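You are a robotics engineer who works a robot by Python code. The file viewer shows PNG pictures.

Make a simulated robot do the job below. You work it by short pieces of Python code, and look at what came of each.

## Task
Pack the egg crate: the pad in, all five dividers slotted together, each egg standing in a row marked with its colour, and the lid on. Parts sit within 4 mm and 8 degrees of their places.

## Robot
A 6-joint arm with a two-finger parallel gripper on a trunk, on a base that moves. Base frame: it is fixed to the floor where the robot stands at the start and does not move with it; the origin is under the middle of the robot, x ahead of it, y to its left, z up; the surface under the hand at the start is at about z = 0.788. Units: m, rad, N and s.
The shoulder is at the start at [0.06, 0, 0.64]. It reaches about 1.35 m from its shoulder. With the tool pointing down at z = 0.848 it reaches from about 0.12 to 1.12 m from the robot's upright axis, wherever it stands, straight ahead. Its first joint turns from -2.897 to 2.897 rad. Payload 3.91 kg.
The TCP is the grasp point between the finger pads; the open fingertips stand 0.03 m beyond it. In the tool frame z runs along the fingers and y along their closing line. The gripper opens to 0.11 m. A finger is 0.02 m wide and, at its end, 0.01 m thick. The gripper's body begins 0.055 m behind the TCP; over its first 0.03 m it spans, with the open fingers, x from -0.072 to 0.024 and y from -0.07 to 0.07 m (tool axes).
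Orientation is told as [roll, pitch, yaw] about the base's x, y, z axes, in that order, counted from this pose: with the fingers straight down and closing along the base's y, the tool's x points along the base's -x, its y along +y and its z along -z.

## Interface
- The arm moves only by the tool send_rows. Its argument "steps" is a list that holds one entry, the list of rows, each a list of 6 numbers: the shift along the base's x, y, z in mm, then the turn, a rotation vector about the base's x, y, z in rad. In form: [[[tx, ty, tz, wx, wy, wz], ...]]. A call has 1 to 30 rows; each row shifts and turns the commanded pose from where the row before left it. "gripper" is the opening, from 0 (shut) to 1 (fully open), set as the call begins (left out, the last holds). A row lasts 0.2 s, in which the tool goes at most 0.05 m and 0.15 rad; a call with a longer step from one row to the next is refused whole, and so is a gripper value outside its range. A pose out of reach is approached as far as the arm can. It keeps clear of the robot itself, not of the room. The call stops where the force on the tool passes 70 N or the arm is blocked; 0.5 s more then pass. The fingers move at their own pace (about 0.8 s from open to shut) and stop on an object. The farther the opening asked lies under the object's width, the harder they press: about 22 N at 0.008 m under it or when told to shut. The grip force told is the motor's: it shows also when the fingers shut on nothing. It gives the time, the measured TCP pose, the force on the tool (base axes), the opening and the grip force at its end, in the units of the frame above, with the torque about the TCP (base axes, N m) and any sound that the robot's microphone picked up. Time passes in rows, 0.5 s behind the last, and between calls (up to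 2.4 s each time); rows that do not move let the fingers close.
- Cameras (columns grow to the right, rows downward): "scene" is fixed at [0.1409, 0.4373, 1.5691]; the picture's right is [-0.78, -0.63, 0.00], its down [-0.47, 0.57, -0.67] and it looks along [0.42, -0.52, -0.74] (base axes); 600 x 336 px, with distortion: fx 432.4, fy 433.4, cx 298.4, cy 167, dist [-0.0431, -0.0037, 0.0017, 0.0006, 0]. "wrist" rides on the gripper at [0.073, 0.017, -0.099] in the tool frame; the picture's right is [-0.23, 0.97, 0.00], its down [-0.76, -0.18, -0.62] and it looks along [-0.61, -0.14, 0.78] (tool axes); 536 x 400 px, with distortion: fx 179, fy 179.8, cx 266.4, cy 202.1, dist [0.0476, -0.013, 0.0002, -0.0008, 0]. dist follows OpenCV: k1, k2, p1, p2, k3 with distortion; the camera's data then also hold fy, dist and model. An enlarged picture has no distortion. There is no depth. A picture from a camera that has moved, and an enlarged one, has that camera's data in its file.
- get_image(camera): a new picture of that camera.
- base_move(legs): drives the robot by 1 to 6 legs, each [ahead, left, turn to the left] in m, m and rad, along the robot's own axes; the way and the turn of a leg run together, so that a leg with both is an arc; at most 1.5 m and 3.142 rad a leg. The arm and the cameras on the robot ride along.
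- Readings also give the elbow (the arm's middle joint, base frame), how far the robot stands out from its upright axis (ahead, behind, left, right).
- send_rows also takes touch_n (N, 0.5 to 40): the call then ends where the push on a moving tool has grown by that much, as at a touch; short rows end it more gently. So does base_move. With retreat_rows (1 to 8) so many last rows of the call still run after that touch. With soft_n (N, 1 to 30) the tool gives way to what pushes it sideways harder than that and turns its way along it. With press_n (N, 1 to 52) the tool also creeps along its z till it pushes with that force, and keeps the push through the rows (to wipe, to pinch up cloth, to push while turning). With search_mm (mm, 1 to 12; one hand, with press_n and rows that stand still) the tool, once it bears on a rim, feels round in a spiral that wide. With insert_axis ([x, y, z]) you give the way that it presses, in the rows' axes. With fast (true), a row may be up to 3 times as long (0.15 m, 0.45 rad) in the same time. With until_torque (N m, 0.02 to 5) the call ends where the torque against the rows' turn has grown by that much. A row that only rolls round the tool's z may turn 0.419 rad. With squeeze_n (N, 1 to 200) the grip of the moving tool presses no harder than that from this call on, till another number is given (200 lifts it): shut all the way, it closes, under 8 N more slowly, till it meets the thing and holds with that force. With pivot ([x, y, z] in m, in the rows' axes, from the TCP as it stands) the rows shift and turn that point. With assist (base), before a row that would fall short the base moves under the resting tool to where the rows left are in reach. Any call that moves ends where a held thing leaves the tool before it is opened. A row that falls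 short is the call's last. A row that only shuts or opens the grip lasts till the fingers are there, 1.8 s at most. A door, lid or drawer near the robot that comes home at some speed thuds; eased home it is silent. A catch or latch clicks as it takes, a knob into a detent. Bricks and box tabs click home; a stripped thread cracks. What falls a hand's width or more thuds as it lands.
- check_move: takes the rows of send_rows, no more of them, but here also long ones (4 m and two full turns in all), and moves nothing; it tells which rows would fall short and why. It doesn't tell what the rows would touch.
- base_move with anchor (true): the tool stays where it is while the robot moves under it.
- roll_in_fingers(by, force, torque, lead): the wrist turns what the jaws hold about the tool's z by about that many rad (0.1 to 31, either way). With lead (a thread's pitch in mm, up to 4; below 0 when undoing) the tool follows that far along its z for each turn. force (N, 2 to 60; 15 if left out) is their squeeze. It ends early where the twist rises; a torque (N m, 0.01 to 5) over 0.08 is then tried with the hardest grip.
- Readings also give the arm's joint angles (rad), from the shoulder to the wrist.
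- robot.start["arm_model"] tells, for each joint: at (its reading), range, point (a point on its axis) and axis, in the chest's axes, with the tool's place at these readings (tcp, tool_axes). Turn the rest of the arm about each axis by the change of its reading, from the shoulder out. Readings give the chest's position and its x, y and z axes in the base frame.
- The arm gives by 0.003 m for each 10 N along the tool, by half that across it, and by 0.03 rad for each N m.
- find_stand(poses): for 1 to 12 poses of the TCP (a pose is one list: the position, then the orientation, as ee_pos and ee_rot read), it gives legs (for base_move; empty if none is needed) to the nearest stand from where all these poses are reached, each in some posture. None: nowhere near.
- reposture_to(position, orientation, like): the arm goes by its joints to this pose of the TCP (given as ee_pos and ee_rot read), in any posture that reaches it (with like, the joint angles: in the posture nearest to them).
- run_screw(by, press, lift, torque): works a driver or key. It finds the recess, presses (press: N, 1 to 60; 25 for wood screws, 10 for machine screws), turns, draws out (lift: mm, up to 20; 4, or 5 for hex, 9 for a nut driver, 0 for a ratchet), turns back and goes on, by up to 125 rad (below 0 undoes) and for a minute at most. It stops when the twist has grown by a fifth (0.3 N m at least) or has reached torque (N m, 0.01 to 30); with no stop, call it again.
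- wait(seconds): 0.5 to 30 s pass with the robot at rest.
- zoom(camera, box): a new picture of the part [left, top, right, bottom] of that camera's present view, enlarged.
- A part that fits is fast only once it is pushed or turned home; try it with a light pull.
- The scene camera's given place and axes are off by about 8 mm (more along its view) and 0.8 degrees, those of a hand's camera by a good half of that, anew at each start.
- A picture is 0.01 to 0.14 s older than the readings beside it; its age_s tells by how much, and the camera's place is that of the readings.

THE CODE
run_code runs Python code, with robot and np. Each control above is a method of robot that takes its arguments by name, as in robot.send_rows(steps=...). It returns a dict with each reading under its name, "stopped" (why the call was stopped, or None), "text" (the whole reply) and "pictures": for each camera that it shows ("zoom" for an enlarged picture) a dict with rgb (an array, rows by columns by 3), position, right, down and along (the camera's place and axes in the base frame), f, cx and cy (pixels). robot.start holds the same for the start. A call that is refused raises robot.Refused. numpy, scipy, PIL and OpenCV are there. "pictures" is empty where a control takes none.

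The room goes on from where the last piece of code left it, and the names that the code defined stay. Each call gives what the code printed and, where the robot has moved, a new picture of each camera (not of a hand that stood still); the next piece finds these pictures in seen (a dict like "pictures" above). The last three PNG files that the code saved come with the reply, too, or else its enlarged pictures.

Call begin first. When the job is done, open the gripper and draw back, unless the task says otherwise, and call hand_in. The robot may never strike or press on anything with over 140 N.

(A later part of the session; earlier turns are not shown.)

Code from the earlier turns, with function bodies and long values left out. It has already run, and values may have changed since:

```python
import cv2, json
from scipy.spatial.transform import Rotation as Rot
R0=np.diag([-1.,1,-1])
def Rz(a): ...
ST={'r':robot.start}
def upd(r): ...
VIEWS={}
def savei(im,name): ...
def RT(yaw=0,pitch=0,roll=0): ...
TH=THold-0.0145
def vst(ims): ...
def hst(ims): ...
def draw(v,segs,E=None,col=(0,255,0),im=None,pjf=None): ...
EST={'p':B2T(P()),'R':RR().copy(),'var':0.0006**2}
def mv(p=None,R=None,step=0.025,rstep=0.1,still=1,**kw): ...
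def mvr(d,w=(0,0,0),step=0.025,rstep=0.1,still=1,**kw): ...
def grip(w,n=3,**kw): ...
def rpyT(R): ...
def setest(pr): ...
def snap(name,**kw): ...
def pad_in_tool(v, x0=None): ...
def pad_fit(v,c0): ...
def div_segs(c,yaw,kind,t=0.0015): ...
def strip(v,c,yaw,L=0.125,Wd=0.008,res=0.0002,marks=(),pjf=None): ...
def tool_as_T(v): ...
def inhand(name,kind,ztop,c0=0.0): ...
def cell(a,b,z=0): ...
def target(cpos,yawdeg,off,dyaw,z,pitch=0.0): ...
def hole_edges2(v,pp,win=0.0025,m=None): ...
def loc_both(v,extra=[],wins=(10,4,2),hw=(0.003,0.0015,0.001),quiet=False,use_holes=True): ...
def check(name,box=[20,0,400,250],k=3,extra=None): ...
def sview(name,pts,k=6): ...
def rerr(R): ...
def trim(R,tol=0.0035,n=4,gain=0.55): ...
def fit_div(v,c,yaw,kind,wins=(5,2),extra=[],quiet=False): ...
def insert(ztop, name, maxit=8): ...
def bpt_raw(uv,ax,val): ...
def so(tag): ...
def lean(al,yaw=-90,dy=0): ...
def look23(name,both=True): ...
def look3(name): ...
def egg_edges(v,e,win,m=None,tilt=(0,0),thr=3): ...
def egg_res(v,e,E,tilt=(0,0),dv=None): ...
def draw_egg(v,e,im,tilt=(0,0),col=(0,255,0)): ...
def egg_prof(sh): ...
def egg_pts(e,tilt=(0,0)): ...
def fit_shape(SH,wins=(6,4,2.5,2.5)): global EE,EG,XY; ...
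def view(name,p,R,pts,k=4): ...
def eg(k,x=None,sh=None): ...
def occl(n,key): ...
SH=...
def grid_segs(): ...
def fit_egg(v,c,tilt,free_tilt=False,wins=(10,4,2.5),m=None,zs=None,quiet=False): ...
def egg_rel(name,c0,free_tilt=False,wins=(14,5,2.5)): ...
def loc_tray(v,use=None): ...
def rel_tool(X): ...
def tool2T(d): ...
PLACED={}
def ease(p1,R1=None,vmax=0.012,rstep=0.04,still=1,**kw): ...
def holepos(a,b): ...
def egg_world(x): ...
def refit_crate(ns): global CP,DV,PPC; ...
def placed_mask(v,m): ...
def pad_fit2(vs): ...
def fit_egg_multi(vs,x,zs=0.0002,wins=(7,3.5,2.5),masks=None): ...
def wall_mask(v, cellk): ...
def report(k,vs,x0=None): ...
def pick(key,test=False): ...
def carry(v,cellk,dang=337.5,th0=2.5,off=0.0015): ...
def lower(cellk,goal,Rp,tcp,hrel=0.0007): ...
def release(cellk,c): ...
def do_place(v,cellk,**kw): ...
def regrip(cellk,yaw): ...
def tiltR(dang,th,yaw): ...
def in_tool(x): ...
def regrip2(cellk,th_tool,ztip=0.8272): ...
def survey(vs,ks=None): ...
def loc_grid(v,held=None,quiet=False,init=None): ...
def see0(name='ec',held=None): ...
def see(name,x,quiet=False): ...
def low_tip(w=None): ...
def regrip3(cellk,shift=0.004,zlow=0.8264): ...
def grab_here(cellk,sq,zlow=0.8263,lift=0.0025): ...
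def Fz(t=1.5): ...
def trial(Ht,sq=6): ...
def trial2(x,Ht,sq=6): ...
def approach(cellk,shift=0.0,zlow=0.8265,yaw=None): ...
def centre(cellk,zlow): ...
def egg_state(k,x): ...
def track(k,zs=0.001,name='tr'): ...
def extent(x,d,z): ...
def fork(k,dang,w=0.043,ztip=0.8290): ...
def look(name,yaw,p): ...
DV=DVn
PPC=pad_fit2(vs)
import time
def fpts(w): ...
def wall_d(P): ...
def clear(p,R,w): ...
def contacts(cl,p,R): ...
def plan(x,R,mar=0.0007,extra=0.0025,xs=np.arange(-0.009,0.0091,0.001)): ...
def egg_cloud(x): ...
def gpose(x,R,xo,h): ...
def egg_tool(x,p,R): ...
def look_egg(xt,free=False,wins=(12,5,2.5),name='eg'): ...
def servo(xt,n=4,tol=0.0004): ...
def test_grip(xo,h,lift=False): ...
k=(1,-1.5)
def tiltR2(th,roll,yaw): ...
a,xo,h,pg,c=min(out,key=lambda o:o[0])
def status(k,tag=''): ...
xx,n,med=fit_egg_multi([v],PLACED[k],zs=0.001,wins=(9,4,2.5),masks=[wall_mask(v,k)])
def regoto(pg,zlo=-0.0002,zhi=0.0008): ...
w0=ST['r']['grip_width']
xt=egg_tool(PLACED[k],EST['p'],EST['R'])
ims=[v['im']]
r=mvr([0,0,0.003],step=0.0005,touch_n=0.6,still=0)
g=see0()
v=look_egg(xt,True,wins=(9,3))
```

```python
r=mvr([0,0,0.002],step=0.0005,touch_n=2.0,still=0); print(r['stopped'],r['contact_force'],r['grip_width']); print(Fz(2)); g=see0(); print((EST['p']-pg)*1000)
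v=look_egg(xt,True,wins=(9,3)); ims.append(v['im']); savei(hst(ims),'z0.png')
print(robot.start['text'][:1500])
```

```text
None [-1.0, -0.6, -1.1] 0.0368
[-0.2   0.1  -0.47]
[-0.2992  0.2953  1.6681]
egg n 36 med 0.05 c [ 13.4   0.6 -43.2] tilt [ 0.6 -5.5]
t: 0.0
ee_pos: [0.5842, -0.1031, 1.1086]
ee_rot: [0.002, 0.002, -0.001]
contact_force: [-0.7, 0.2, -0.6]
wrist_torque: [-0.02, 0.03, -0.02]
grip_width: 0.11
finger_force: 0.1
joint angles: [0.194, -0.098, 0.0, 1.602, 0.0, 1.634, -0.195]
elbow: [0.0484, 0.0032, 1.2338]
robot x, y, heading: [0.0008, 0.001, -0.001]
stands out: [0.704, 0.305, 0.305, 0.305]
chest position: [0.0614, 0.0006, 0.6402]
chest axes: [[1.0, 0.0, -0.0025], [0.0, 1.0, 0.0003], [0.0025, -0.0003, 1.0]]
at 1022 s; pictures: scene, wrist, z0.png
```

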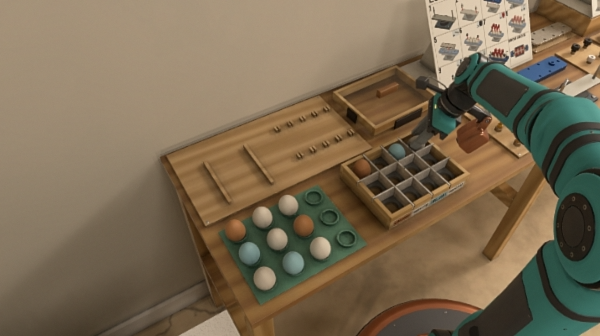

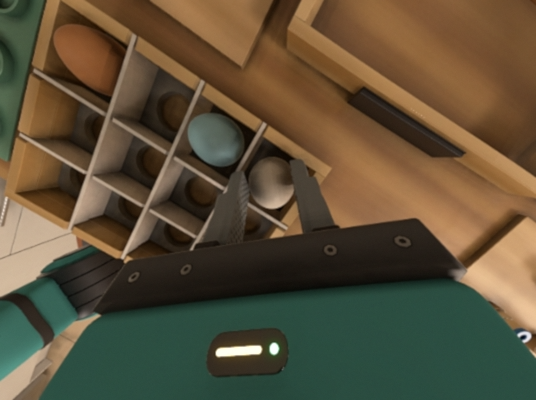

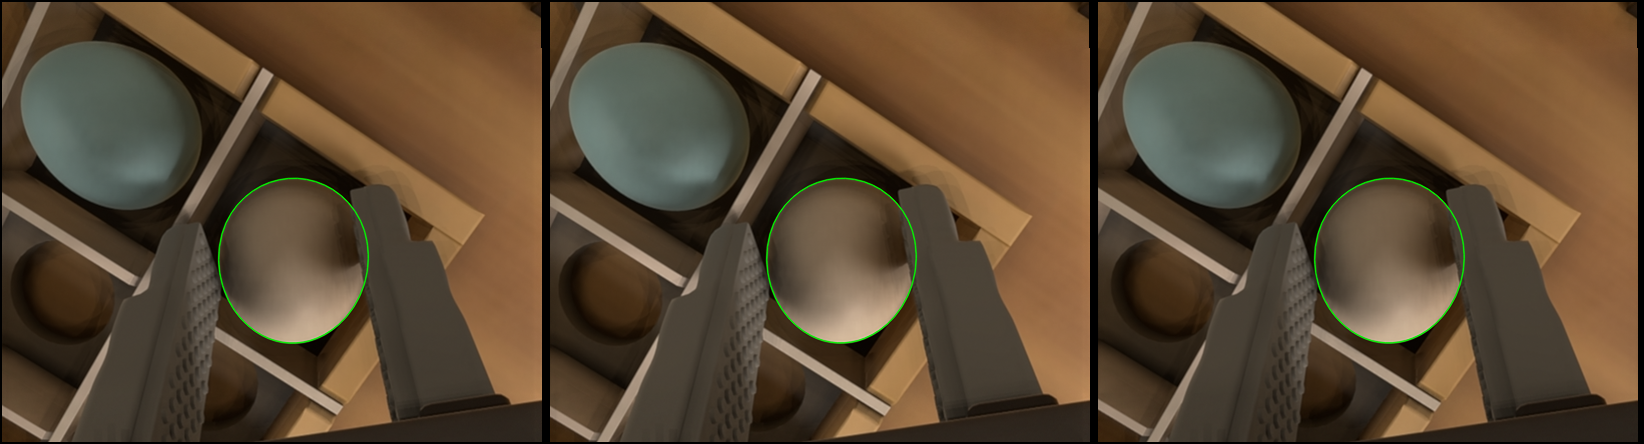

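```python
FL=np.array([-1,1,-1])
def egg_w(xin,p=None,R=None):
    p=EST['p'] if p is None else p; R=EST['R'] if R is None else R; RT_=Rz(-TH)@R
    return p+RT_@(xin[:3]*FL), RT_@(Rot.from_rotvec([xin[3],xin[4],0]).apply([0,0,1])*FL)
def target(xin,k,dang,th0,off,R=None):
    R=EST['R'] if R is None else R
    d=np.array([np.cos(np.radians(dang)),np.sin(np.radians(dang)),0]); hp=holepos(*k)
    goal=np.array([hp[0],hp[1],0.8108])+d*(off+0.004*np.radians(th0)); aw=np.array([0,0,1.])*np.cos(np.radians(th0))+d*np.sin(np.radians(th0))
    c,a=egg_w(xin,R=R); w=np.cross(a,aw); w*=np.arcsin(np.linalg.norm(w))/np.linalg.norm(w)
    Rp=Rz(TH)@Rot.from_rotvec(w).as_matrix()@Rz(-TH)@R
    return goal,Rp,goal-(Rz(-TH)@Rp)@(xin[:3]*FL)
xin=v['x'].copy(); del PLACED[k]
c,a=egg_w(xin); print(c*1000,np.degrees(a[:2]))
goal,Rp,tcp=target(xin,k,210,2.0,0.0010); print(goal*1000,tcp*1000,Rot.from_matrix(Rz(-TH)@Rp@R0.T).as_euler('xyz'))
for dz in (0.001,0.002,0.003,0.004,0.005): print(dz,[round(clear(tcp+[0,0,dz],Rp,w)*1000,1) for w in (0.0368,0.041)])
ease(EST['p']+[0.0008,0.0012,0.008],vmax=0.0015)
g=see0(held=xin[:3]); v=look_egg(xin,True,wins=(9,3)); print(ST['r']['grip_width'],Fz(1.5)); c,a=egg_w(xin); print(c*1000,np.degrees(a[:2]))
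savei(v['im'],'z0.png')
```

```text
[ 491.2962 -194.6285  811.3776] [-14.4374 -12.2672]
[ 492.36   -194.1995  810.8   ] [ 497.427  -188.409   855.3492] [-0.001   0.1304 -2.3669]
0.001 [np.float64(-0.3), np.float64(-0.4)]
0.002 [np.float64(0.6), np.float64(0.4)]
0.003 [np.float64(1.6), np.float64(1.3)]
0.004 [np.float64(2.6), np.float64(2.3)]
0.005 [np.float64(3.6), np.float64(3.3)]
egg n 36 med 0.04 c [ 13.3   0.7 -43. ] tilt [ 0.6 -5.8]
0.0368 [ 0.07  0.08 -0.43]
[ 492.6298 -193.523   818.9916] [-14.4042 -12.1705]
at 1026 s; pictures: scene, wrist, z0.png
```

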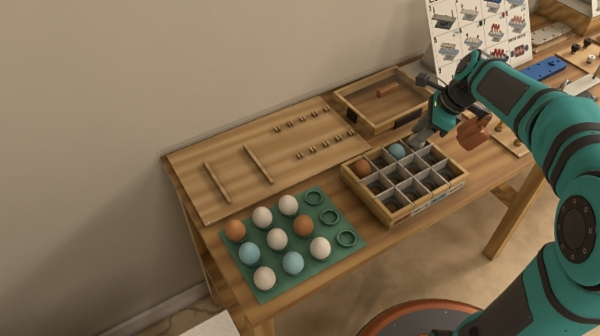

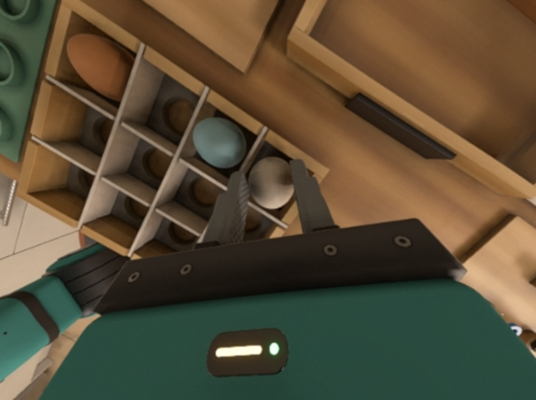

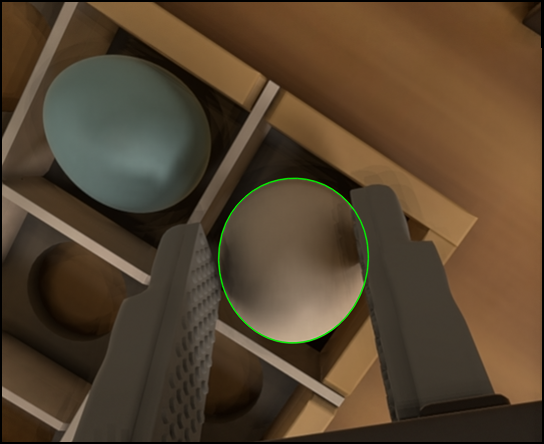

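```python
def turn_about(xin,cgoal,Rp,parts=3):
    R0_=EST['R'].copy(); w=Rot.from_matrix(Rp@R0_.T).as_rotvec()
    for i in range(1,parts+1):
        Ri=Rot.from_rotvec(w*i/parts).as_matrix()@R0_
        ease(cgoal-(Rz(-TH)@Ri)@(xin[:3]*FL),Ri,vmax=0.003,rstep=0.02,still=2); g=see0(held=xin[:3]); c,a=egg_w(xin)
        print('  turn',i,((c-cgoal)*1000).round(1),np.degrees(a[:2]).round(1),ST['r']['grip_width'])
def set_down(xin,k,goal,aw,hrel,wopen):
    for it in range(8):
        g=see0(held=xin[:3]); c,a=egg_w(xin); e=c-goal-[0,0,hrel]; cl=clear(EST['p'],EST['R'],wopen)
        print('  err',((c-goal)*1000).round(1),'lean',np.degrees(a[:2]).round(1),'clear',round(cl*1000,1))
        if np.abs(e[:2]).max()<0.00035 and -0.0004<e[2]<0.0006 and cl>0.0002: break
        mvr(-e*0.6,step=0.001,still=2)
    return c,a
turn_about(xin,goal+[0,0,0.009],Rp)
v=look_egg(xin,True,wins=(9,3)); xin=v['x'].copy(); c,a=egg_w(xin); print(np.degrees(a[:2]))
savei(v['im'],'z0.png')
```

```text
turn 1 [-0.4 -0.5 -0.2] [-10.4  -8.7] 0.0368
  turn 2 [0.5 0.2 0.6] [-6.2 -5. ] 0.0368
  turn 3 [-0.7 -0.2  0.4] [-2.  -0.8] 0.0368
egg n 36 med 0.08 c [ 13.3   0.7 -43. ] tilt [ 0.9 -5.8]
[-2.0507 -0.4188]
at 1032 s; pictures: scene, wrist, z0.png
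```

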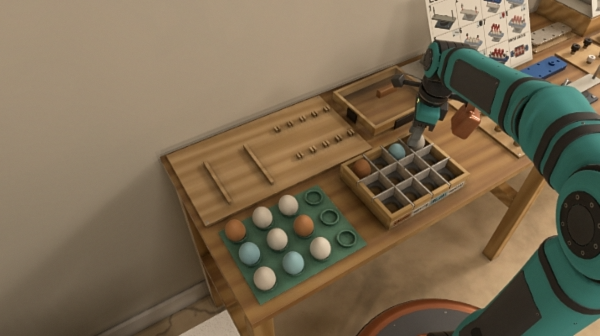

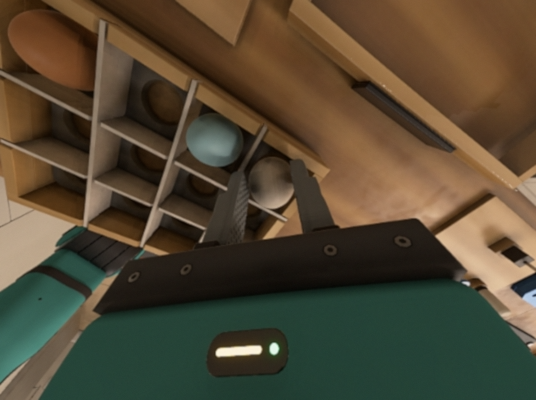

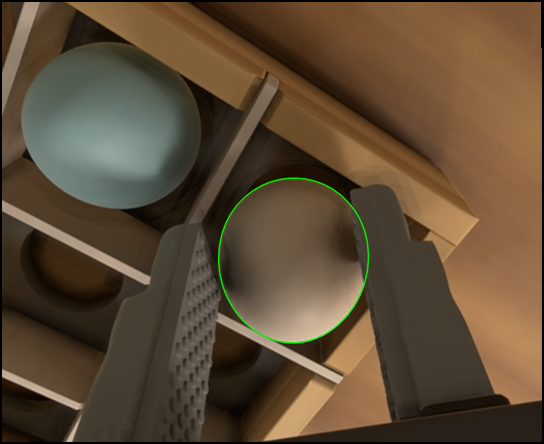

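```python
c,a=egg_w(xin); mvr((goal-c)*[0.8,0.8,1]+[0,0,0.004],step=0.002,still=2)
c,a=set_down(xin,k,goal,None,0.0023,0.042)
def release2(k,c,w=0.042):
    grip(w,n=4); mvr([0,0,0.028],step=0.005); upd(robot.wait(seconds=1))
    v=snap('ec2',box=[90,0,470,245],k=3.2); PLACED[k]=np.r_[c[:2],0.8108,0,0]; pr=loc_grid(v)
    EST['p']=pr[0].copy(); EST['R']=pr[1].copy()
    x,n,med=fit_egg_multi([v],PLACED[k],wins=(14,),masks=[wall_mask(v,k)],zs=0.0005)
    x=report(k,[v],x); S,U,lv=egg_state(k,x); print('S',(S*1000).round(1),'U',(U*1000).round(1))
    return draw_egg(v,np.r_[x[:3],SH],draw(v,v['segs'],v['E']),x[3:])
savei(release2(k,c),'z0.png')
```

```text
err [0.5 0.9 4. ] lean [-2.  -0.4] clear 2.1
  err [0.1 0.1 3.4] lean [-2.  -0.4] clear 1.6
  err [0.3 0.2 2. ] lean [-2.1 -0.4] clear 0.3
grid n 267 med 0.22 dv [ 0.2 -0.1  1.5  1.4 -3.8 -1.5]
(1, -1.5) n [42] med 0.13 off [-0.8 -2.4] lean(u,v) [-3.  -5.5] |lean| 6.3 z 811.3
S [-0.6 -2. ] U [ 0.4 -0.1]
at 1039 s; pictures: scene, wrist, z0.png
```

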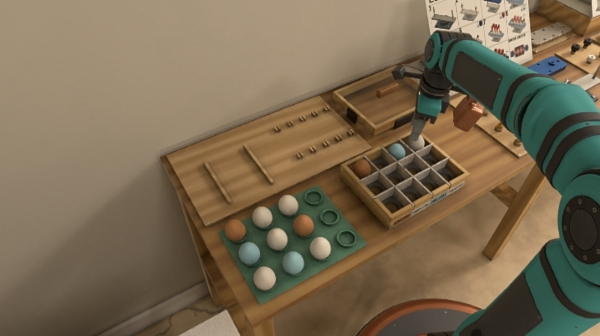

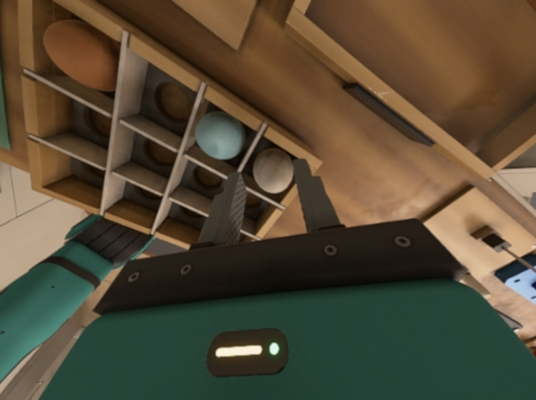

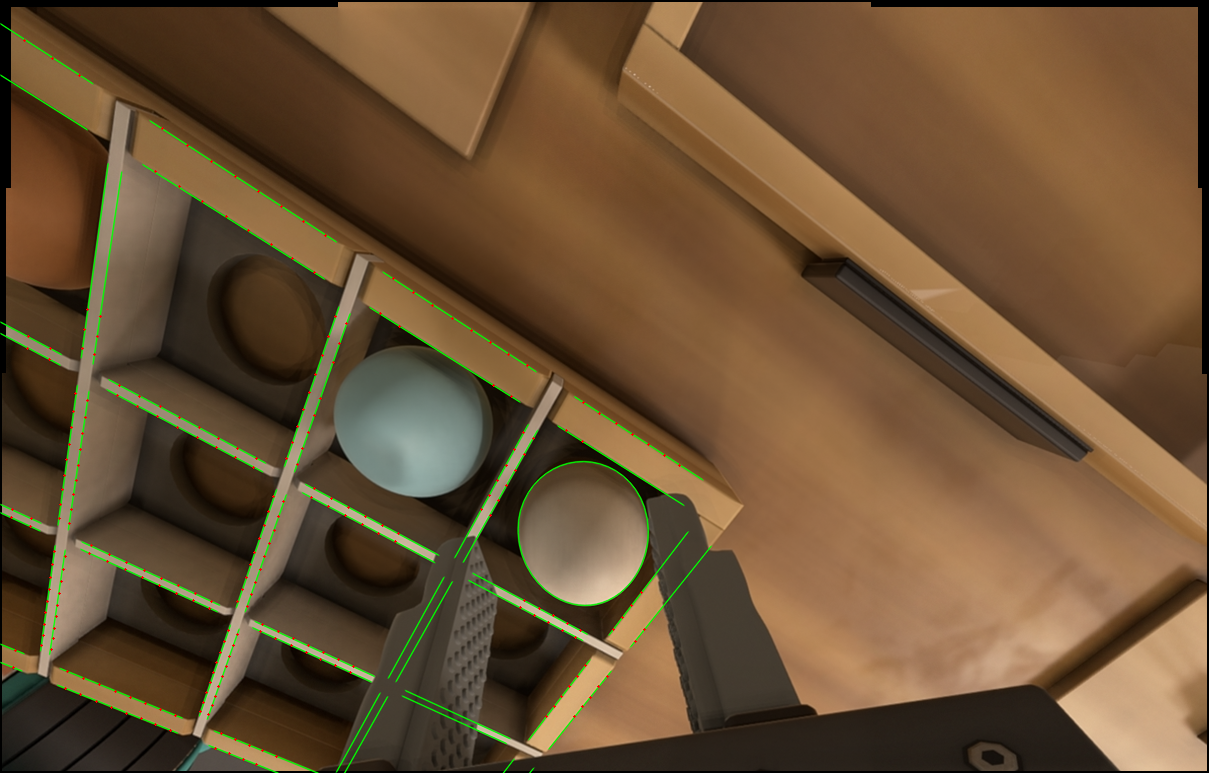

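```python
k=(1,-0.5); xb=PLACED[k].copy(); hp=holepos(*k); S,U,lv=egg_state(k,xb); print(S,U)
def pose_at(k,U,S):
    lv=(np.array(S)-U)/0.0195; return np.r_[holepos(*k)[:2]+S+0.004*lv,0.8104,-lv[1],lv[0]]
def Rgen(dang,th,roll,yaw): return tiltR(dang,th,yaw)@Rot.from_rotvec([np.radians(roll),0,0]).as_matrix()
def best(x,dang,th,roll,yaw):
    sg=1 if np.cos(np.radians(dang-yaw))>0 else -1
    out=plan(x,Rgen(dang,th,roll,yaw),xs=sg*np.arange(0.008,0.0141,0.001),extra=0.0012); return min(out,key=lambda o:o[0])
t0=time.time()
for roll in (-9,-6,-3,0,3,6,9):
    a,xo,h,p,c=best(xb,45,25,roll,45); print('free yaw45 roll',roll,c['ang'].round(1),xo,round(h,4),round(c['w'],4))
for ang in (150,180,200):
    xp=pose_at(k,U,0.0015*np.array([np.cos(np.radians(ang)),np.sin(np.radians(ang))]))
    for roll in (-6,-3,0,3,6):
        a,xo,h,p,c=best(xp,135,25,roll,-45); print('pushed',ang,'roll',roll,c['ang'].round(1),xo,round(h,4),round(c['w'],4))
print(time.time()-t0); savei(v['im'],'z0.png')
```

```text
[0.0018 0.0006] [ 0.0009 -0.005 ]
free yaw45 roll -9 [11.8 31.6] 0.010000000000000002 0.0162 0.0377
free yaw45 roll -6 [11.8 27.9] 0.010000000000000002 0.0146 0.0384
free yaw45 roll -3 [13.3 25.1] 0.012000000000000004 0.0126 0.0389
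free yaw45 roll 0 [13.1 22. ] 0.012000000000000004 0.011 0.0395
free yaw45 roll 3 [16.3 22.7] 0.012000000000000004 0.0122 0.0385
free yaw45 roll 6 [18.7 22.7] 0.012000000000000004 0.0138 0.0376
free yaw45 roll 9 [22.1 23.3] 0.011000000000000003 0.0158 0.0362
pushed 150 roll -6 [12.5 26.2] -0.010000000000000002 0.0142 0.0384
pushed 150 roll -3 [13.7 24. ] -0.011000000000000003 0.013 0.0387
pushed 150 roll 0 [14.9 21.9] -0.012000000000000004 0.0118 0.0389
pushed 150 roll 3 [18.3 22.1] -0.012000000000000004 0.013 0.038
pushed 150 roll 6 [20.8 22.6] -0.011000000000000003 0.0154 0.0367
pushed 180 roll -6 [14.  26.1] -0.010000000000000002 0.0146 0.0379
pushed 180 roll -3 [14.4 22.6] -0.011000000000000003 0.013 0.0386
pushed 180 roll 0 [13.7 19.4] -0.011000000000000003 0.0114 0.0394
pushed 180 roll 3 [17.3 19.7] -0.010000000000000002 0.0134 0.0383
pushed 180 roll 6 [20.7 20.1] -0.010000000000000002 0.0146 0.0373
pushed 200 roll -6 [15. 26.] -0.010000000000000002 0.015 0.0376
pushed 200 roll -3 [14.4 22.3] -0.010000000000000002 0.0134 0.0385
pushed 200 roll 0 [13.5 18.9] -0.010000000000000002 0.0118 0.0394
pushed 200 roll 3 [17.2 19. ] -0.009000000000000001 0.0134 0.0384
pushed 200 roll 6 [20.6 18.7] -0.009000000000000001 0.0146 0.0377
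8.496737957000732
at 1039 s; pictures: z0.png
```

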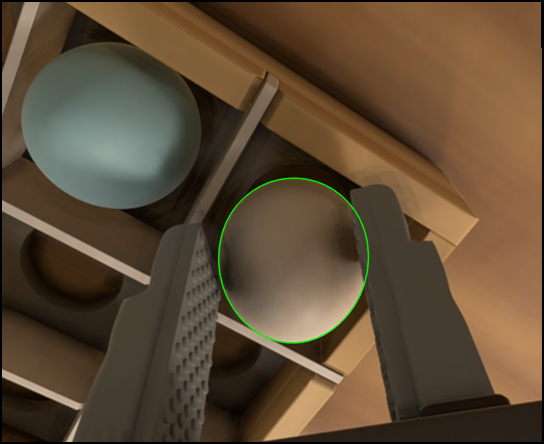

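```python
for name,xp in [('free',xb)]+[(ang,pose_at(k,U,0.0018*np.array([np.cos(np.radians(ang)),np.sin(np.radians(ang))]))) for ang in (-10,-35)]:
  for yaw in (45,50,55,60):
    res=[]
    for th in (25,35):
      for roll in (-2,0,2):
        a,xo,h,p,c=best(xp,yaw,th,roll,yaw); res.append((a,th,roll,xo,h,c))
    a,th,roll,xo,h,c=min(res,key=lambda r:r[0]); print(name,'yaw',yaw,'th',th,'roll',roll,c['ang'].round(1),round(xo,4),round(h,4),round(c['w'],4))
savei(v['im'],'z0.png')
```

```text
free yaw 45 th 25 roll 2 [14.9 21.9] 0.012 0.0118 0.0389
free yaw 50 th 35 roll 2 [16.5 22.2] 0.013 0.011 0.0387
free yaw 55 th 25 roll 2 [20.  24.8] 0.013 0.0138 0.037
free yaw 60 th 25 roll 2 [20.1 24.4] 0.011 0.0158 0.0365
-10 yaw 45 th 35 roll 2 [12.8 18.5] 0.012 0.0094 0.04
-10 yaw 50 th 35 roll 2 [16.6 21.2] 0.013 0.0106 0.0388
-10 yaw 55 th 25 roll 2 [20.1 23.8] 0.013 0.0134 0.0373
-10 yaw 60 th 25 roll 2 [21.2 23.7] 0.009 0.0166 0.0361
-35 yaw 45 th 35 roll 2 [12.4 18.2] 0.011 0.0102 0.0399
-35 yaw 50 th 35 roll 0 [15.2 20.3] 0.013 0.0098 0.0393
-35 yaw 55 th 35 roll 2 [19.2 22.4] 0.013 0.0122 0.0378
-35 yaw 60 th 25 roll 2 [20.7 23.2] 0.011 0.0154 0.0366
at 1039 s; pictures: z0.png
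```

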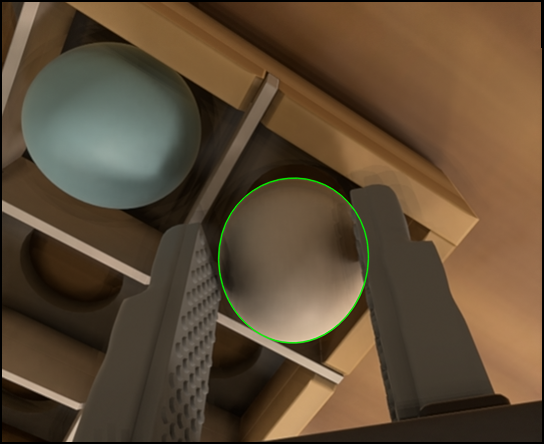

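```python
xp=pose_at(k,U,0.0018*np.array([np.cos(np.radians(-18)),np.sin(np.radians(-18))]))
Rg=Rgen(45,27,2,45); out=plan(xp,Rg,xs=np.arange(0.009,0.0141,0.0005),extra=0.0012); a,xo,h,pg,cc=min(out,key=lambda o:o[0]); print(xo,h,pg,cc)
pf,cf=gpose(xb,Rg,xo,h); print((pf-pg)*1000)
mvr([0,0,0.925-EST['p'][2]]); mv([0.49,-0.15,0.925],RT(-45)); mv(pg+[0,0,0.065],RT(45)); mv(None,Rg,gripper=0.0405/0.11); trim(Rg,tol=0.005,n=3); see0()
mv(pg+[0,0,0.025],None,step=0.008,still=2); g,v=status(k)
r=mvr(pg+[0,0,0.008]-EST['p'],step=0.003,touch_n=1.5,still=2); g,v=status(k)
savei(hst([draw(g,g['segs'],g['E'])[:448,:],v['im']]),'z0.png')
```

```text
0.01 0.011399999999999995 [ 0.4984 -0.131   0.8535] {'w': np.float64(0.03954676623565155), 'yc': np.float64(-0.0004929697602116048), 'ang': array([12.9312, 18.898 ]), 'h': array([0.0138, 0.0099]), 'xc': array([-0.0093, -0.0091])}
[ 0.3197  1.9173 -0.2279]
trim [-0.5 -0.9 -0.2]
egg n 45 med 0.21 c [ 25.3   0.9 -62.9] tilt [ -7.7 -13. ]
 p-pg [-0.4  0.1 24.6] clear 19.7 pred [ 25.3   0.8 -63.1] w 0.04 sc 300 rerr [ 1. -4. -1.]
egg n 42 med 0.19 c [ 17.5   1.2 -48.5] tilt [ -7.7 -13. ]
 p-pg [ 0.4 -0.2  8.3] clear 4.6 pred [ 17.6   1.  -48.7] w 0.04 sc 268 rerr [ 1. -4. -1.]
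at 1052 s; pictures: scene, wrist, z0.png
```

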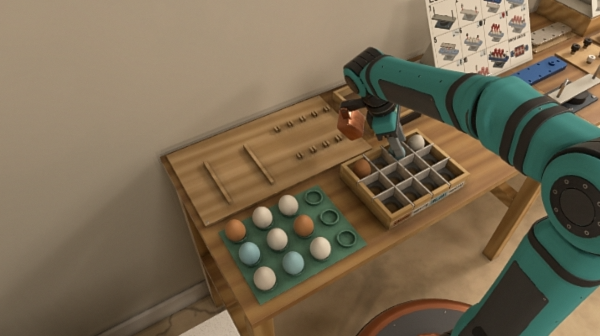

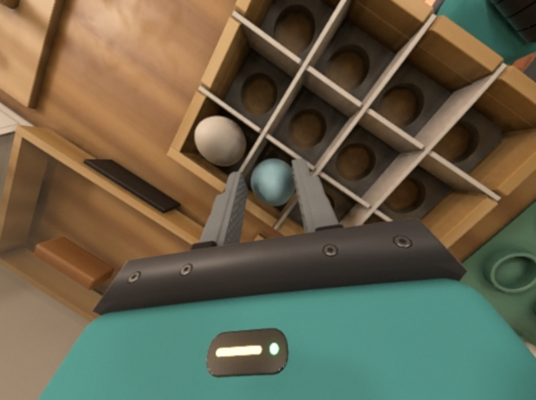

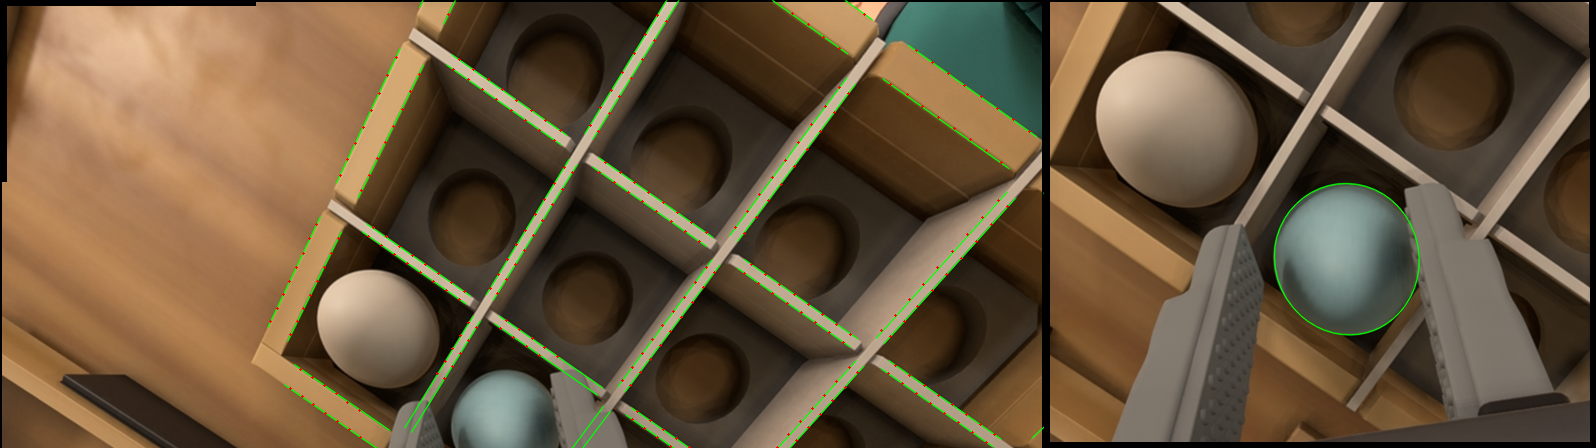

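```python
r=mvr((pg-EST['p'])*[0.8,0.8,0]+[0,0,-0.005],step=0.001,still=2,touch_n=1.5); g,v=status(k)
PLACED[k]=xp.copy()
g,v=regoto(pg,zlo=-0.0003,zhi=0.0006); print('free',Fz(2))
xt=egg_tool(xp,EST['p'],EST['R']); v=look_egg(xt,True,wins=(9,3)); ims=[v['im']]; print(xt[:3]*1000,np.degrees(xt[3:]))
grip(0.0,n=8,squeeze_n=7); w0=ST['r']['grip_width']; print(w0,Fz(2),ST['r']['finger_force'])
v=look_egg(xt,True,wins=(9,3)); ims.append(v['im']); savei(hst(ims),'z0.png')
```

```text
egg n 41 med 0.2 c [ 15.2   0.1 -43.7] tilt [ -7.7 -13. ]
 p-pg [-0.3  0.4  2.9] clear 1.7 pred [ 15.2  -0.  -43.9] w 0.04 sc 266 rerr [ 1. -4. -1.]
egg n 40 med 0.42 c [ 13.2   0.5 -39.3] tilt [ -5.6 -15.7]
 p-pg [-0.4  0.1 -0.5] clear 0.3 pred [ 12.9  -0.9 -41.2] w 0.04 sc 259 rerr [ 2. -3. -1.]
free [ 0.04 -0.08 -0.2 ]
egg n 41 med 0.1 c [ 13.8   0.1 -40.5] tilt [ -8.7 -13. ]
[ 12.8931  -0.9223 -41.2163] [ -5.5595 -15.6987]
0.0374 [-0.41 -0.38  1.01] 6.7
egg n 35 med 0.08 c [ 13.8   0.2 -41. ] tilt [ -8.2 -11.6]
at 1063 s; pictures: scene, wrist, z0.png
```

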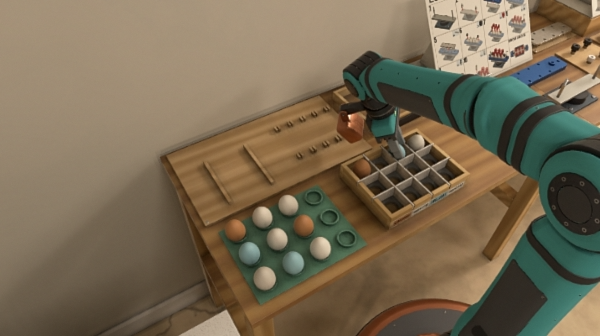

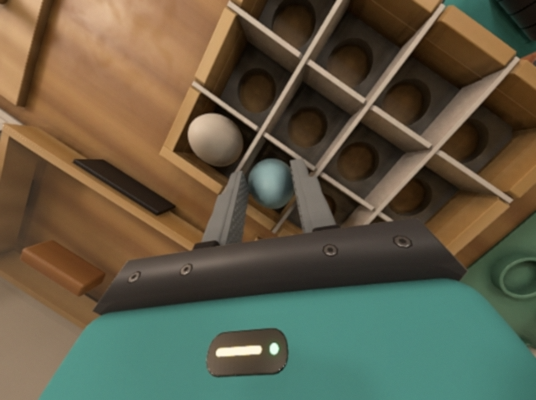

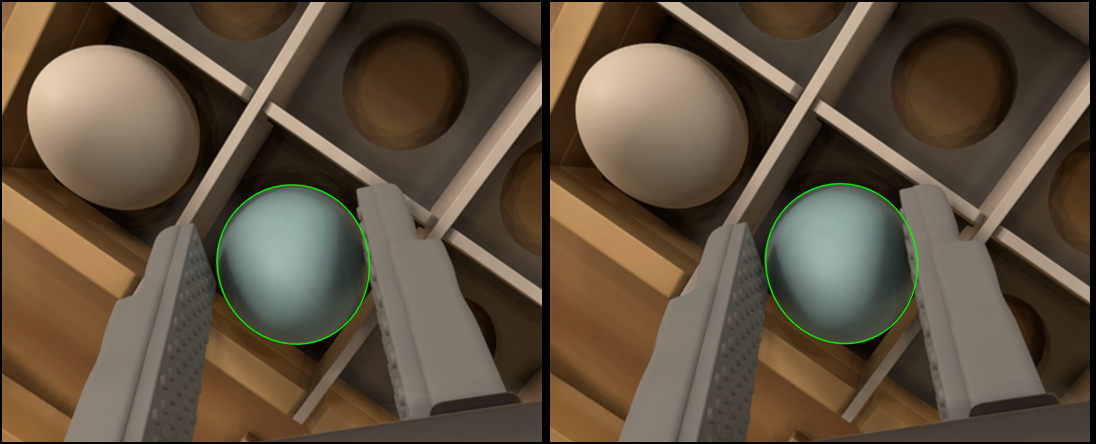

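```python
mvr([-0.0006,-0.0004,0.0008],step=0.0005,still=1); print(ST['r']['grip_width'],Fz(1.5))
mvr([-0.0002,0,0.002],step=0.0005,still=1); print(ST['r']['grip_width'],Fz(1.5))
v=look_egg(xt,True,wins=(9,3)); ims.append(v['im']); savei(hst(ims),'z0.png'); g=see0(held=v['x'][:3]); print(egg_w(v['x']))
```

```text
0.0378 [-0.06 -0.03 -0.45]
0.0378 [ 0.08 -0.15 -0.58]
egg n 35 med 0.15 c [ 13.8   0.2 -40.9] tilt [ -7.4 -12.1]
(array([ 0.4951, -0.1372,  0.8129]), array([0.0636, 0.2898, 0.955 ]))
at 1068 s; pictures: scene, wrist, z0.png
```

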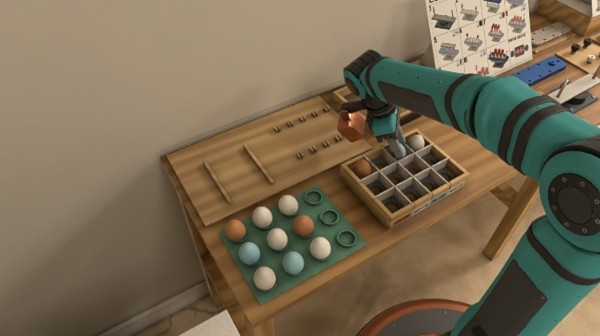

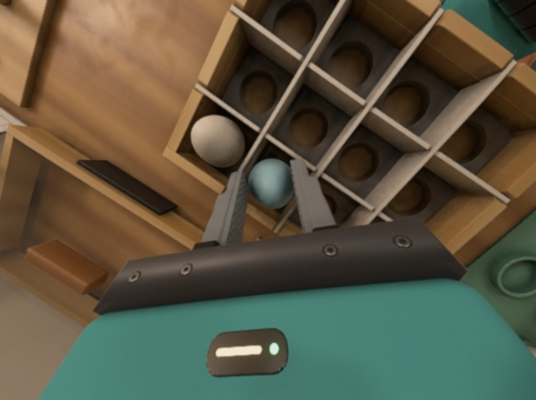

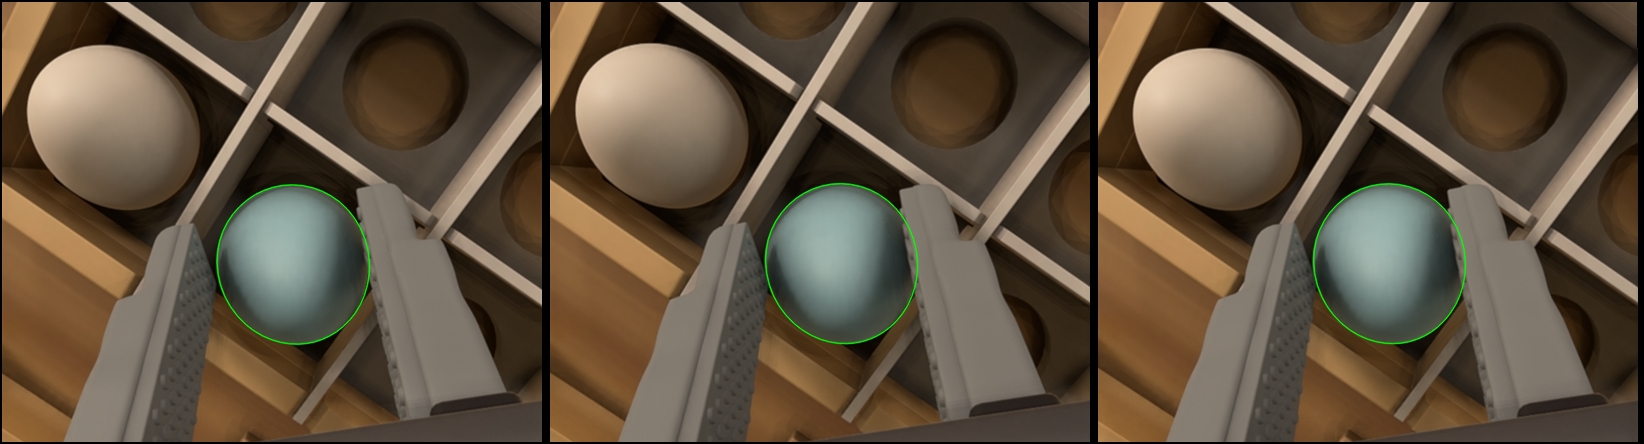

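```python
xin=v['x'].copy(); del PLACED[k]
ease(EST['p']+[-0.002,0.0,0.010],vmax=0.0015)
g=see0(held=xin[:3]); v=look_egg(xin,True,wins=(9,3)); xin=v['x'].copy(); print(ST['r']['grip_width'],Fz(1.5))
for dy in (-10,0,10):
  for dang in (90,120,150):
    goal,Rp,tcp=target(xin,k,dang,2.5,0.0012,R=Rz(np.radians(dy))@EST['R'])
    print(dy,dang,[round(clear(tcp+[0,0,dz],Rp,0.0415)*1000,1) for dz in (0.002,0.003,0.004,0.005,0.006,0.007)])
savei(v['im'],'z0.png')
```

```text
egg n 35 med 0.16 c [ 13.7   0.3 -40.8] tilt [ -7.  -12.2]
0.0373 [ 0.09 -0.02 -0.69]
-10 90 [np.float64(-1.5), np.float64(-1.4), np.float64(-1.3), np.float64(-1.1), np.float64(-0.4), np.float64(0.4)]
-10 120 [np.float64(-1.5), np.float64(-1.5), np.float64(-1.3), np.float64(-1.0), np.float64(-0.2), np.float64(0.6)]
-10 150 [np.float64(-1.5), np.float64(-1.5), np.float64(-1.5), np.float64(-1.3), np.float64(-0.6), np.float64(0.2)]
0 90 [np.float64(-1.4), np.float64(-1.4), np.float64(-1.1), np.float64(-0.3), np.float64(0.4), np.float64(1.3)]
0 120 [np.float64(-1.3), np.float64(-1.2), np.float64(-1.1), np.float64(-0.3), np.float64(0.6), np.float64(1.5)]
0 150 [np.float64(-1.3), np.float64(-1.3), np.float64(-1.3), np.float64(-0.5), np.float64(0.3), np.float64(1.2)]
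10 90 [np.float64(-1.5), np.float64(-1.2), np.float64(-0.5), np.float64(0.1), np.float64(0.3), np.float64(0.4)]
10 120 [np.float64(-1.4), np.float64(-1.0), np.float64(-0.2), np.float64(0.6), np.float64(1.2), np.float64(1.4)]
10 150 [np.float64(-1.5), np.float64(-1.3), np.float64(-0.5), np.float64(0.3), np.float64(1.3), np.float64(2.0)]
at 1072 s; pictures: scene, wrist, z0.png
```

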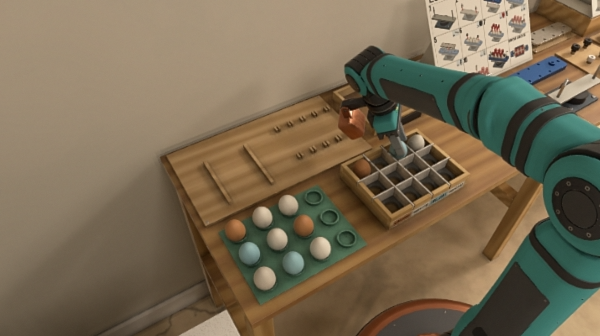

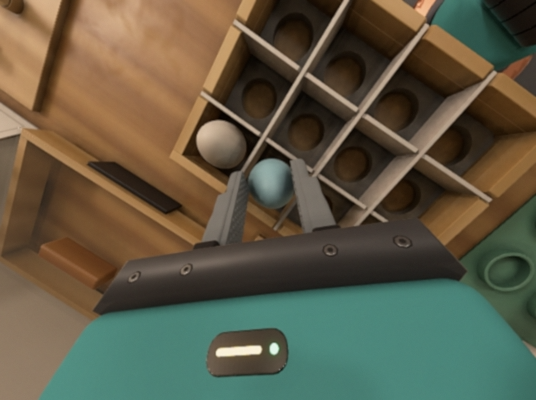

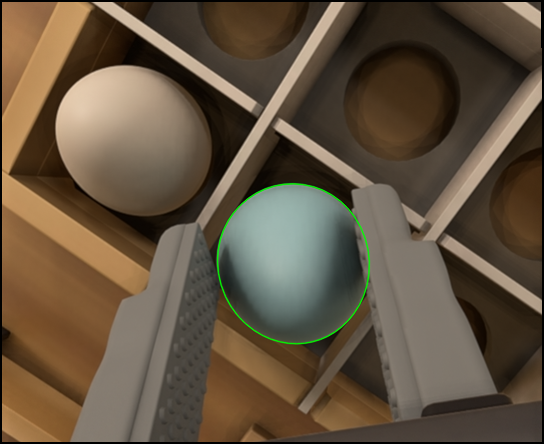

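```python
res=[]
for dy in (4,8,12,16):
  for dang in (90,105,120):
    goal,Rp,tcp=target(xin,k,dang,3.5,0.0014,R=Rz(np.radians(dy))@EST['R'])
    dzs=np.arange(0.002,0.008,0.0001); cl=np.array([clear(tcp+[0,0,dz],Rp,0.041) for dz in dzs]); i=np.argmax(cl>0.0005) if (cl>0.0005).any() else -1
    res.append((dzs[i],dy,dang)); print(dy,dang,round(dzs[i]*1000,1),end=' | ')
hrel,dy,dang=min(res); print(hrel,dy,dang)
goal,Rp,tcp=target(xin,k,dang,3.5,0.0014,R=Rz(np.radians(dy))@EST['R'])
turn_about(xin,goal+[0,0,0.012],Rp,parts=4)
v=look_egg(xin,True,wins=(9,3)); xin=v['x'].copy(); c,a=egg_w(xin); print(np.degrees(a[:2]))
savei(v['im'],'z0.png')
```

```text
4 90 5.1 | 4 105 4.9 | 4 120 4.8 | 8 90 4.8 | 8 105 4.5 | 8 120 4.4 | 12 90 7.9 | 12 105 6.4 | 12 120 4.0 | 16 90 7.9 | 16 105 7.7 | 16 120 7.4 | 0.003999999999999997 12 120
  turn 1 [ 0.4  0.9 -0.1] [ 2.  13.3] 0.0373
  turn 2 [-0.5  0.  -1.1] [0.8 9.9] 0.0373
  turn 3 [-0.3  0.1  0. ] [-0.4  6.5] 0.0373
  turn 4 [ 0.  -1.3  0.2] [-1.9  3. ] 0.0373
egg n 35 med 0.1 c [ 13.5   0.3 -40.4] tilt [ -7.3 -13. ]
[-2.6028  2.4135]
at 1080 s; pictures: scene, wrist, z0.png
```

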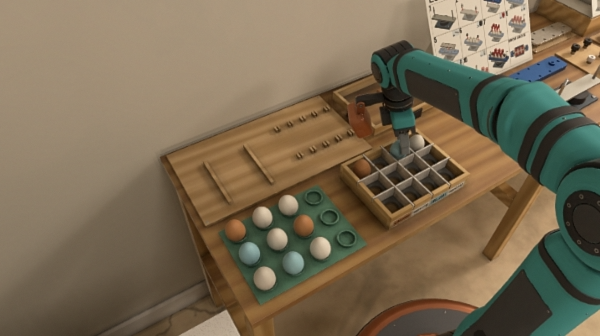

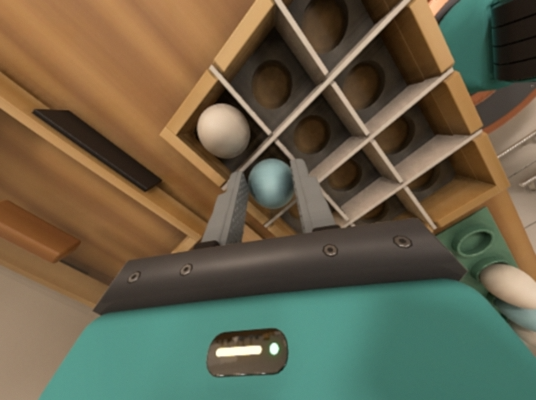

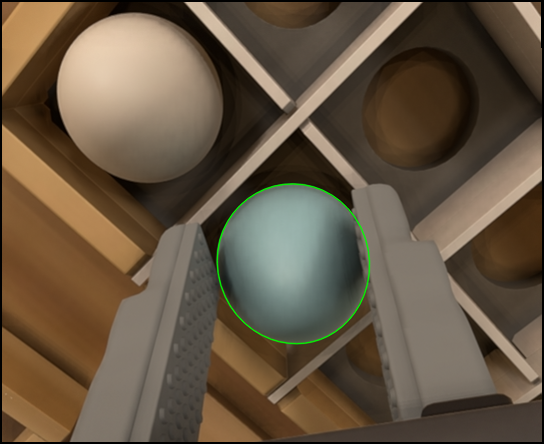

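```python
xin=np.r_[0.0136,0.0003,-0.0406,np.radians([-7.2,-12.6])]
c,a=egg_w(xin); mvr((goal-c)*[0.8,0.8,1]+[0,0,0.007],step=0.002,still=2)
c,a=set_down(xin,k,goal,None,0.0044,0.041); print(Fz(1.5),ST['r']['grip_width'])
savei(release2(k,c,w=0.0412),'z0.png')
```

```text
err [-0.2  0.2  7. ] lean [-2.3  2.8] clear 1.3
  err [-0.1  0.4  5.6] lean [-2.3  2.7] clear 0.9
  err [0.1 0.6 4.2] lean [-2.3  2.7] clear 0.5
  err [-0.3 -0.1  3.9] lean [-2.3  2.7] clear 0.3
  err [-0.2  0.1  4.5] lean [-2.3  2.7] clear 0.9
[ 0.02 -0.02 -0.61] 0.0373
grid n 329 med 0.28 dv [-0.6 -0.5 -0.3  0.6 -2.6 -0.6]
(1, -0.5) n [49] med 0.12 off [-1.5  2.7] lean(u,v) [-3.9  6.3] |lean| 7.5 z 811.3
S [-1.2  2.3] U [0.1 0.1]
at 1089 s; pictures: scene, wrist, z0.png
```

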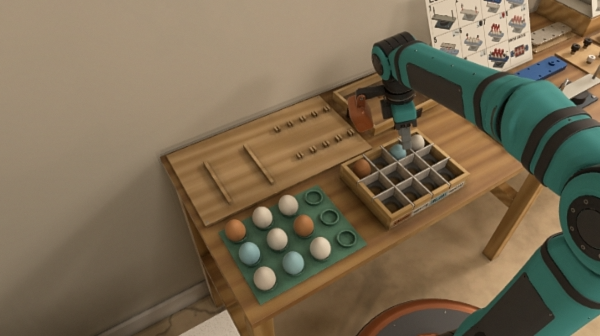

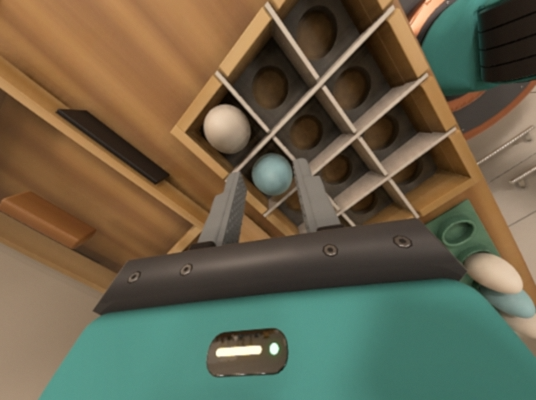

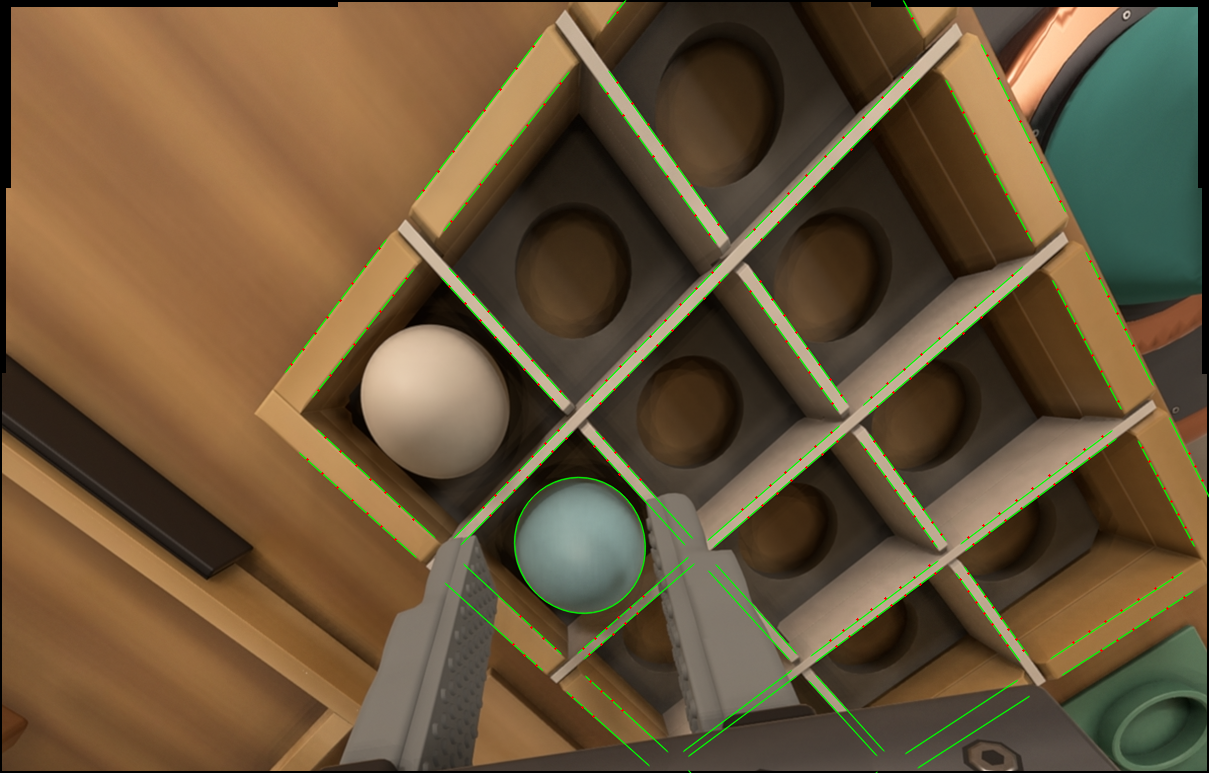

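```python
def look(name,yaw,p,box=[40,0,500,270],k=3):
    mv(p,RT(yaw),still=2,gripper=0.95); upd(robot.wait(seconds=0.7))
    return snap(name,box=box,k=k)
mvr([0,0,0.91-EST['p'][2]])
names=['n0','n1','n2','n3','n4']
look('n0',90,[0.475,-0.075,0.915]); look('n1',20,[0.52,-0.11,0.915]); look('n2',-40,[0.50,-0.13,0.915]); look('n3',-90,[0.475,-0.165,0.915]); look('n4',-155,[0.455,-0.13,0.915])
def full_survey(names,refit=True,ks=None):
    global PPC,DV
    vs=[VIEWS[n] for n in names]
    for v in vs: loc_grid(v)
    if refit:
        try: PPC=pad_fit2(vs)
        except Exception as e: print('pad',e)
    for k in (ks or list(PLACED)):
        ms=[wall_mask(v,k) for v in vs]; x,n,med=fit_egg_multi(vs,PLACED[k],zs=0.002,wins=(10,5,3,2.5),masks=ms); PLACED[k]=x; S,U,lv=egg_state(k,x)
        print(k,n,round(med,2),'z',round(x[2]*1000,1),'lean',np.degrees(lv).round(1),round(np.degrees(np.linalg.norm(lv)),1),'S',(S*1000).round(1),'U',(U*1000).round(1),'from cell',((x[:2]-cell(*k)[:2])*1000).round(1))
    ims=[]
    for v in vs:
        im=v['rgb'].copy()
        for k,x in PLACED.items(): im=draw_egg(v,np.r_[x[:3],SH],im,x[3:])
        ims.append(cv2.resize(im,None,fx=0.45,fy=0.45,interpolation=cv2.INTER_AREA))
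    ims+=[ims[0]*0]*((-len(ims))%3)
    return vst([hst(ims[i:i+3]) for i in range(0,len(ims),3)])
savei(full_survey(names),'z0.png')
```

```text
grid n 334 med 0.22 dv [-1.6  0.4 -0.3  0.4 -2.   1.4]
grid n 259 med 0.2 dv [-2.6 -0.7  0.7 -0.7  0.4  0.3]
grid n 346 med 0.2 dv [-0.1  1.   0.7 -0.4 -0.5 -1.6]
grid n 357 med 0.25 dv [ 0.1  0.7  0.9  0.8 -1.9  0.4]
grid n 391 med 0.25 dv [-0.5 -1.6  0.  -0.3 -3.2 -1.5]
pad n 202 med 0.09000000000000001 rel crate [  1.5  -0.9 -29.8   0.4]
(1, 1.5) [39, 34, 60, 0, 43] 0.26 z 810.6 lean [6.7 1. ] 6.7 S [ 2.1 -0.4] U [-0.2 -0.8] from cell [ 4.  -1.2]
(1, -1.5) [23, 60, 48, 52, 51] 0.16 z 811.0 lean [-3.2 -5.9] 6.7 S [-0.6 -2.1] U [ 0.5 -0.1] from cell [ 0.7 -3.4]
(1, -0.5) [60, 60, 51, 58, 60] 0.23 z 811.1 lean [-3.   5.5] 6.3 S [-1.3  2.3] U [-0.3  0.5] from cell [-0.   1.9]
at 1106 s; pictures: scene, wrist, z0.png
```

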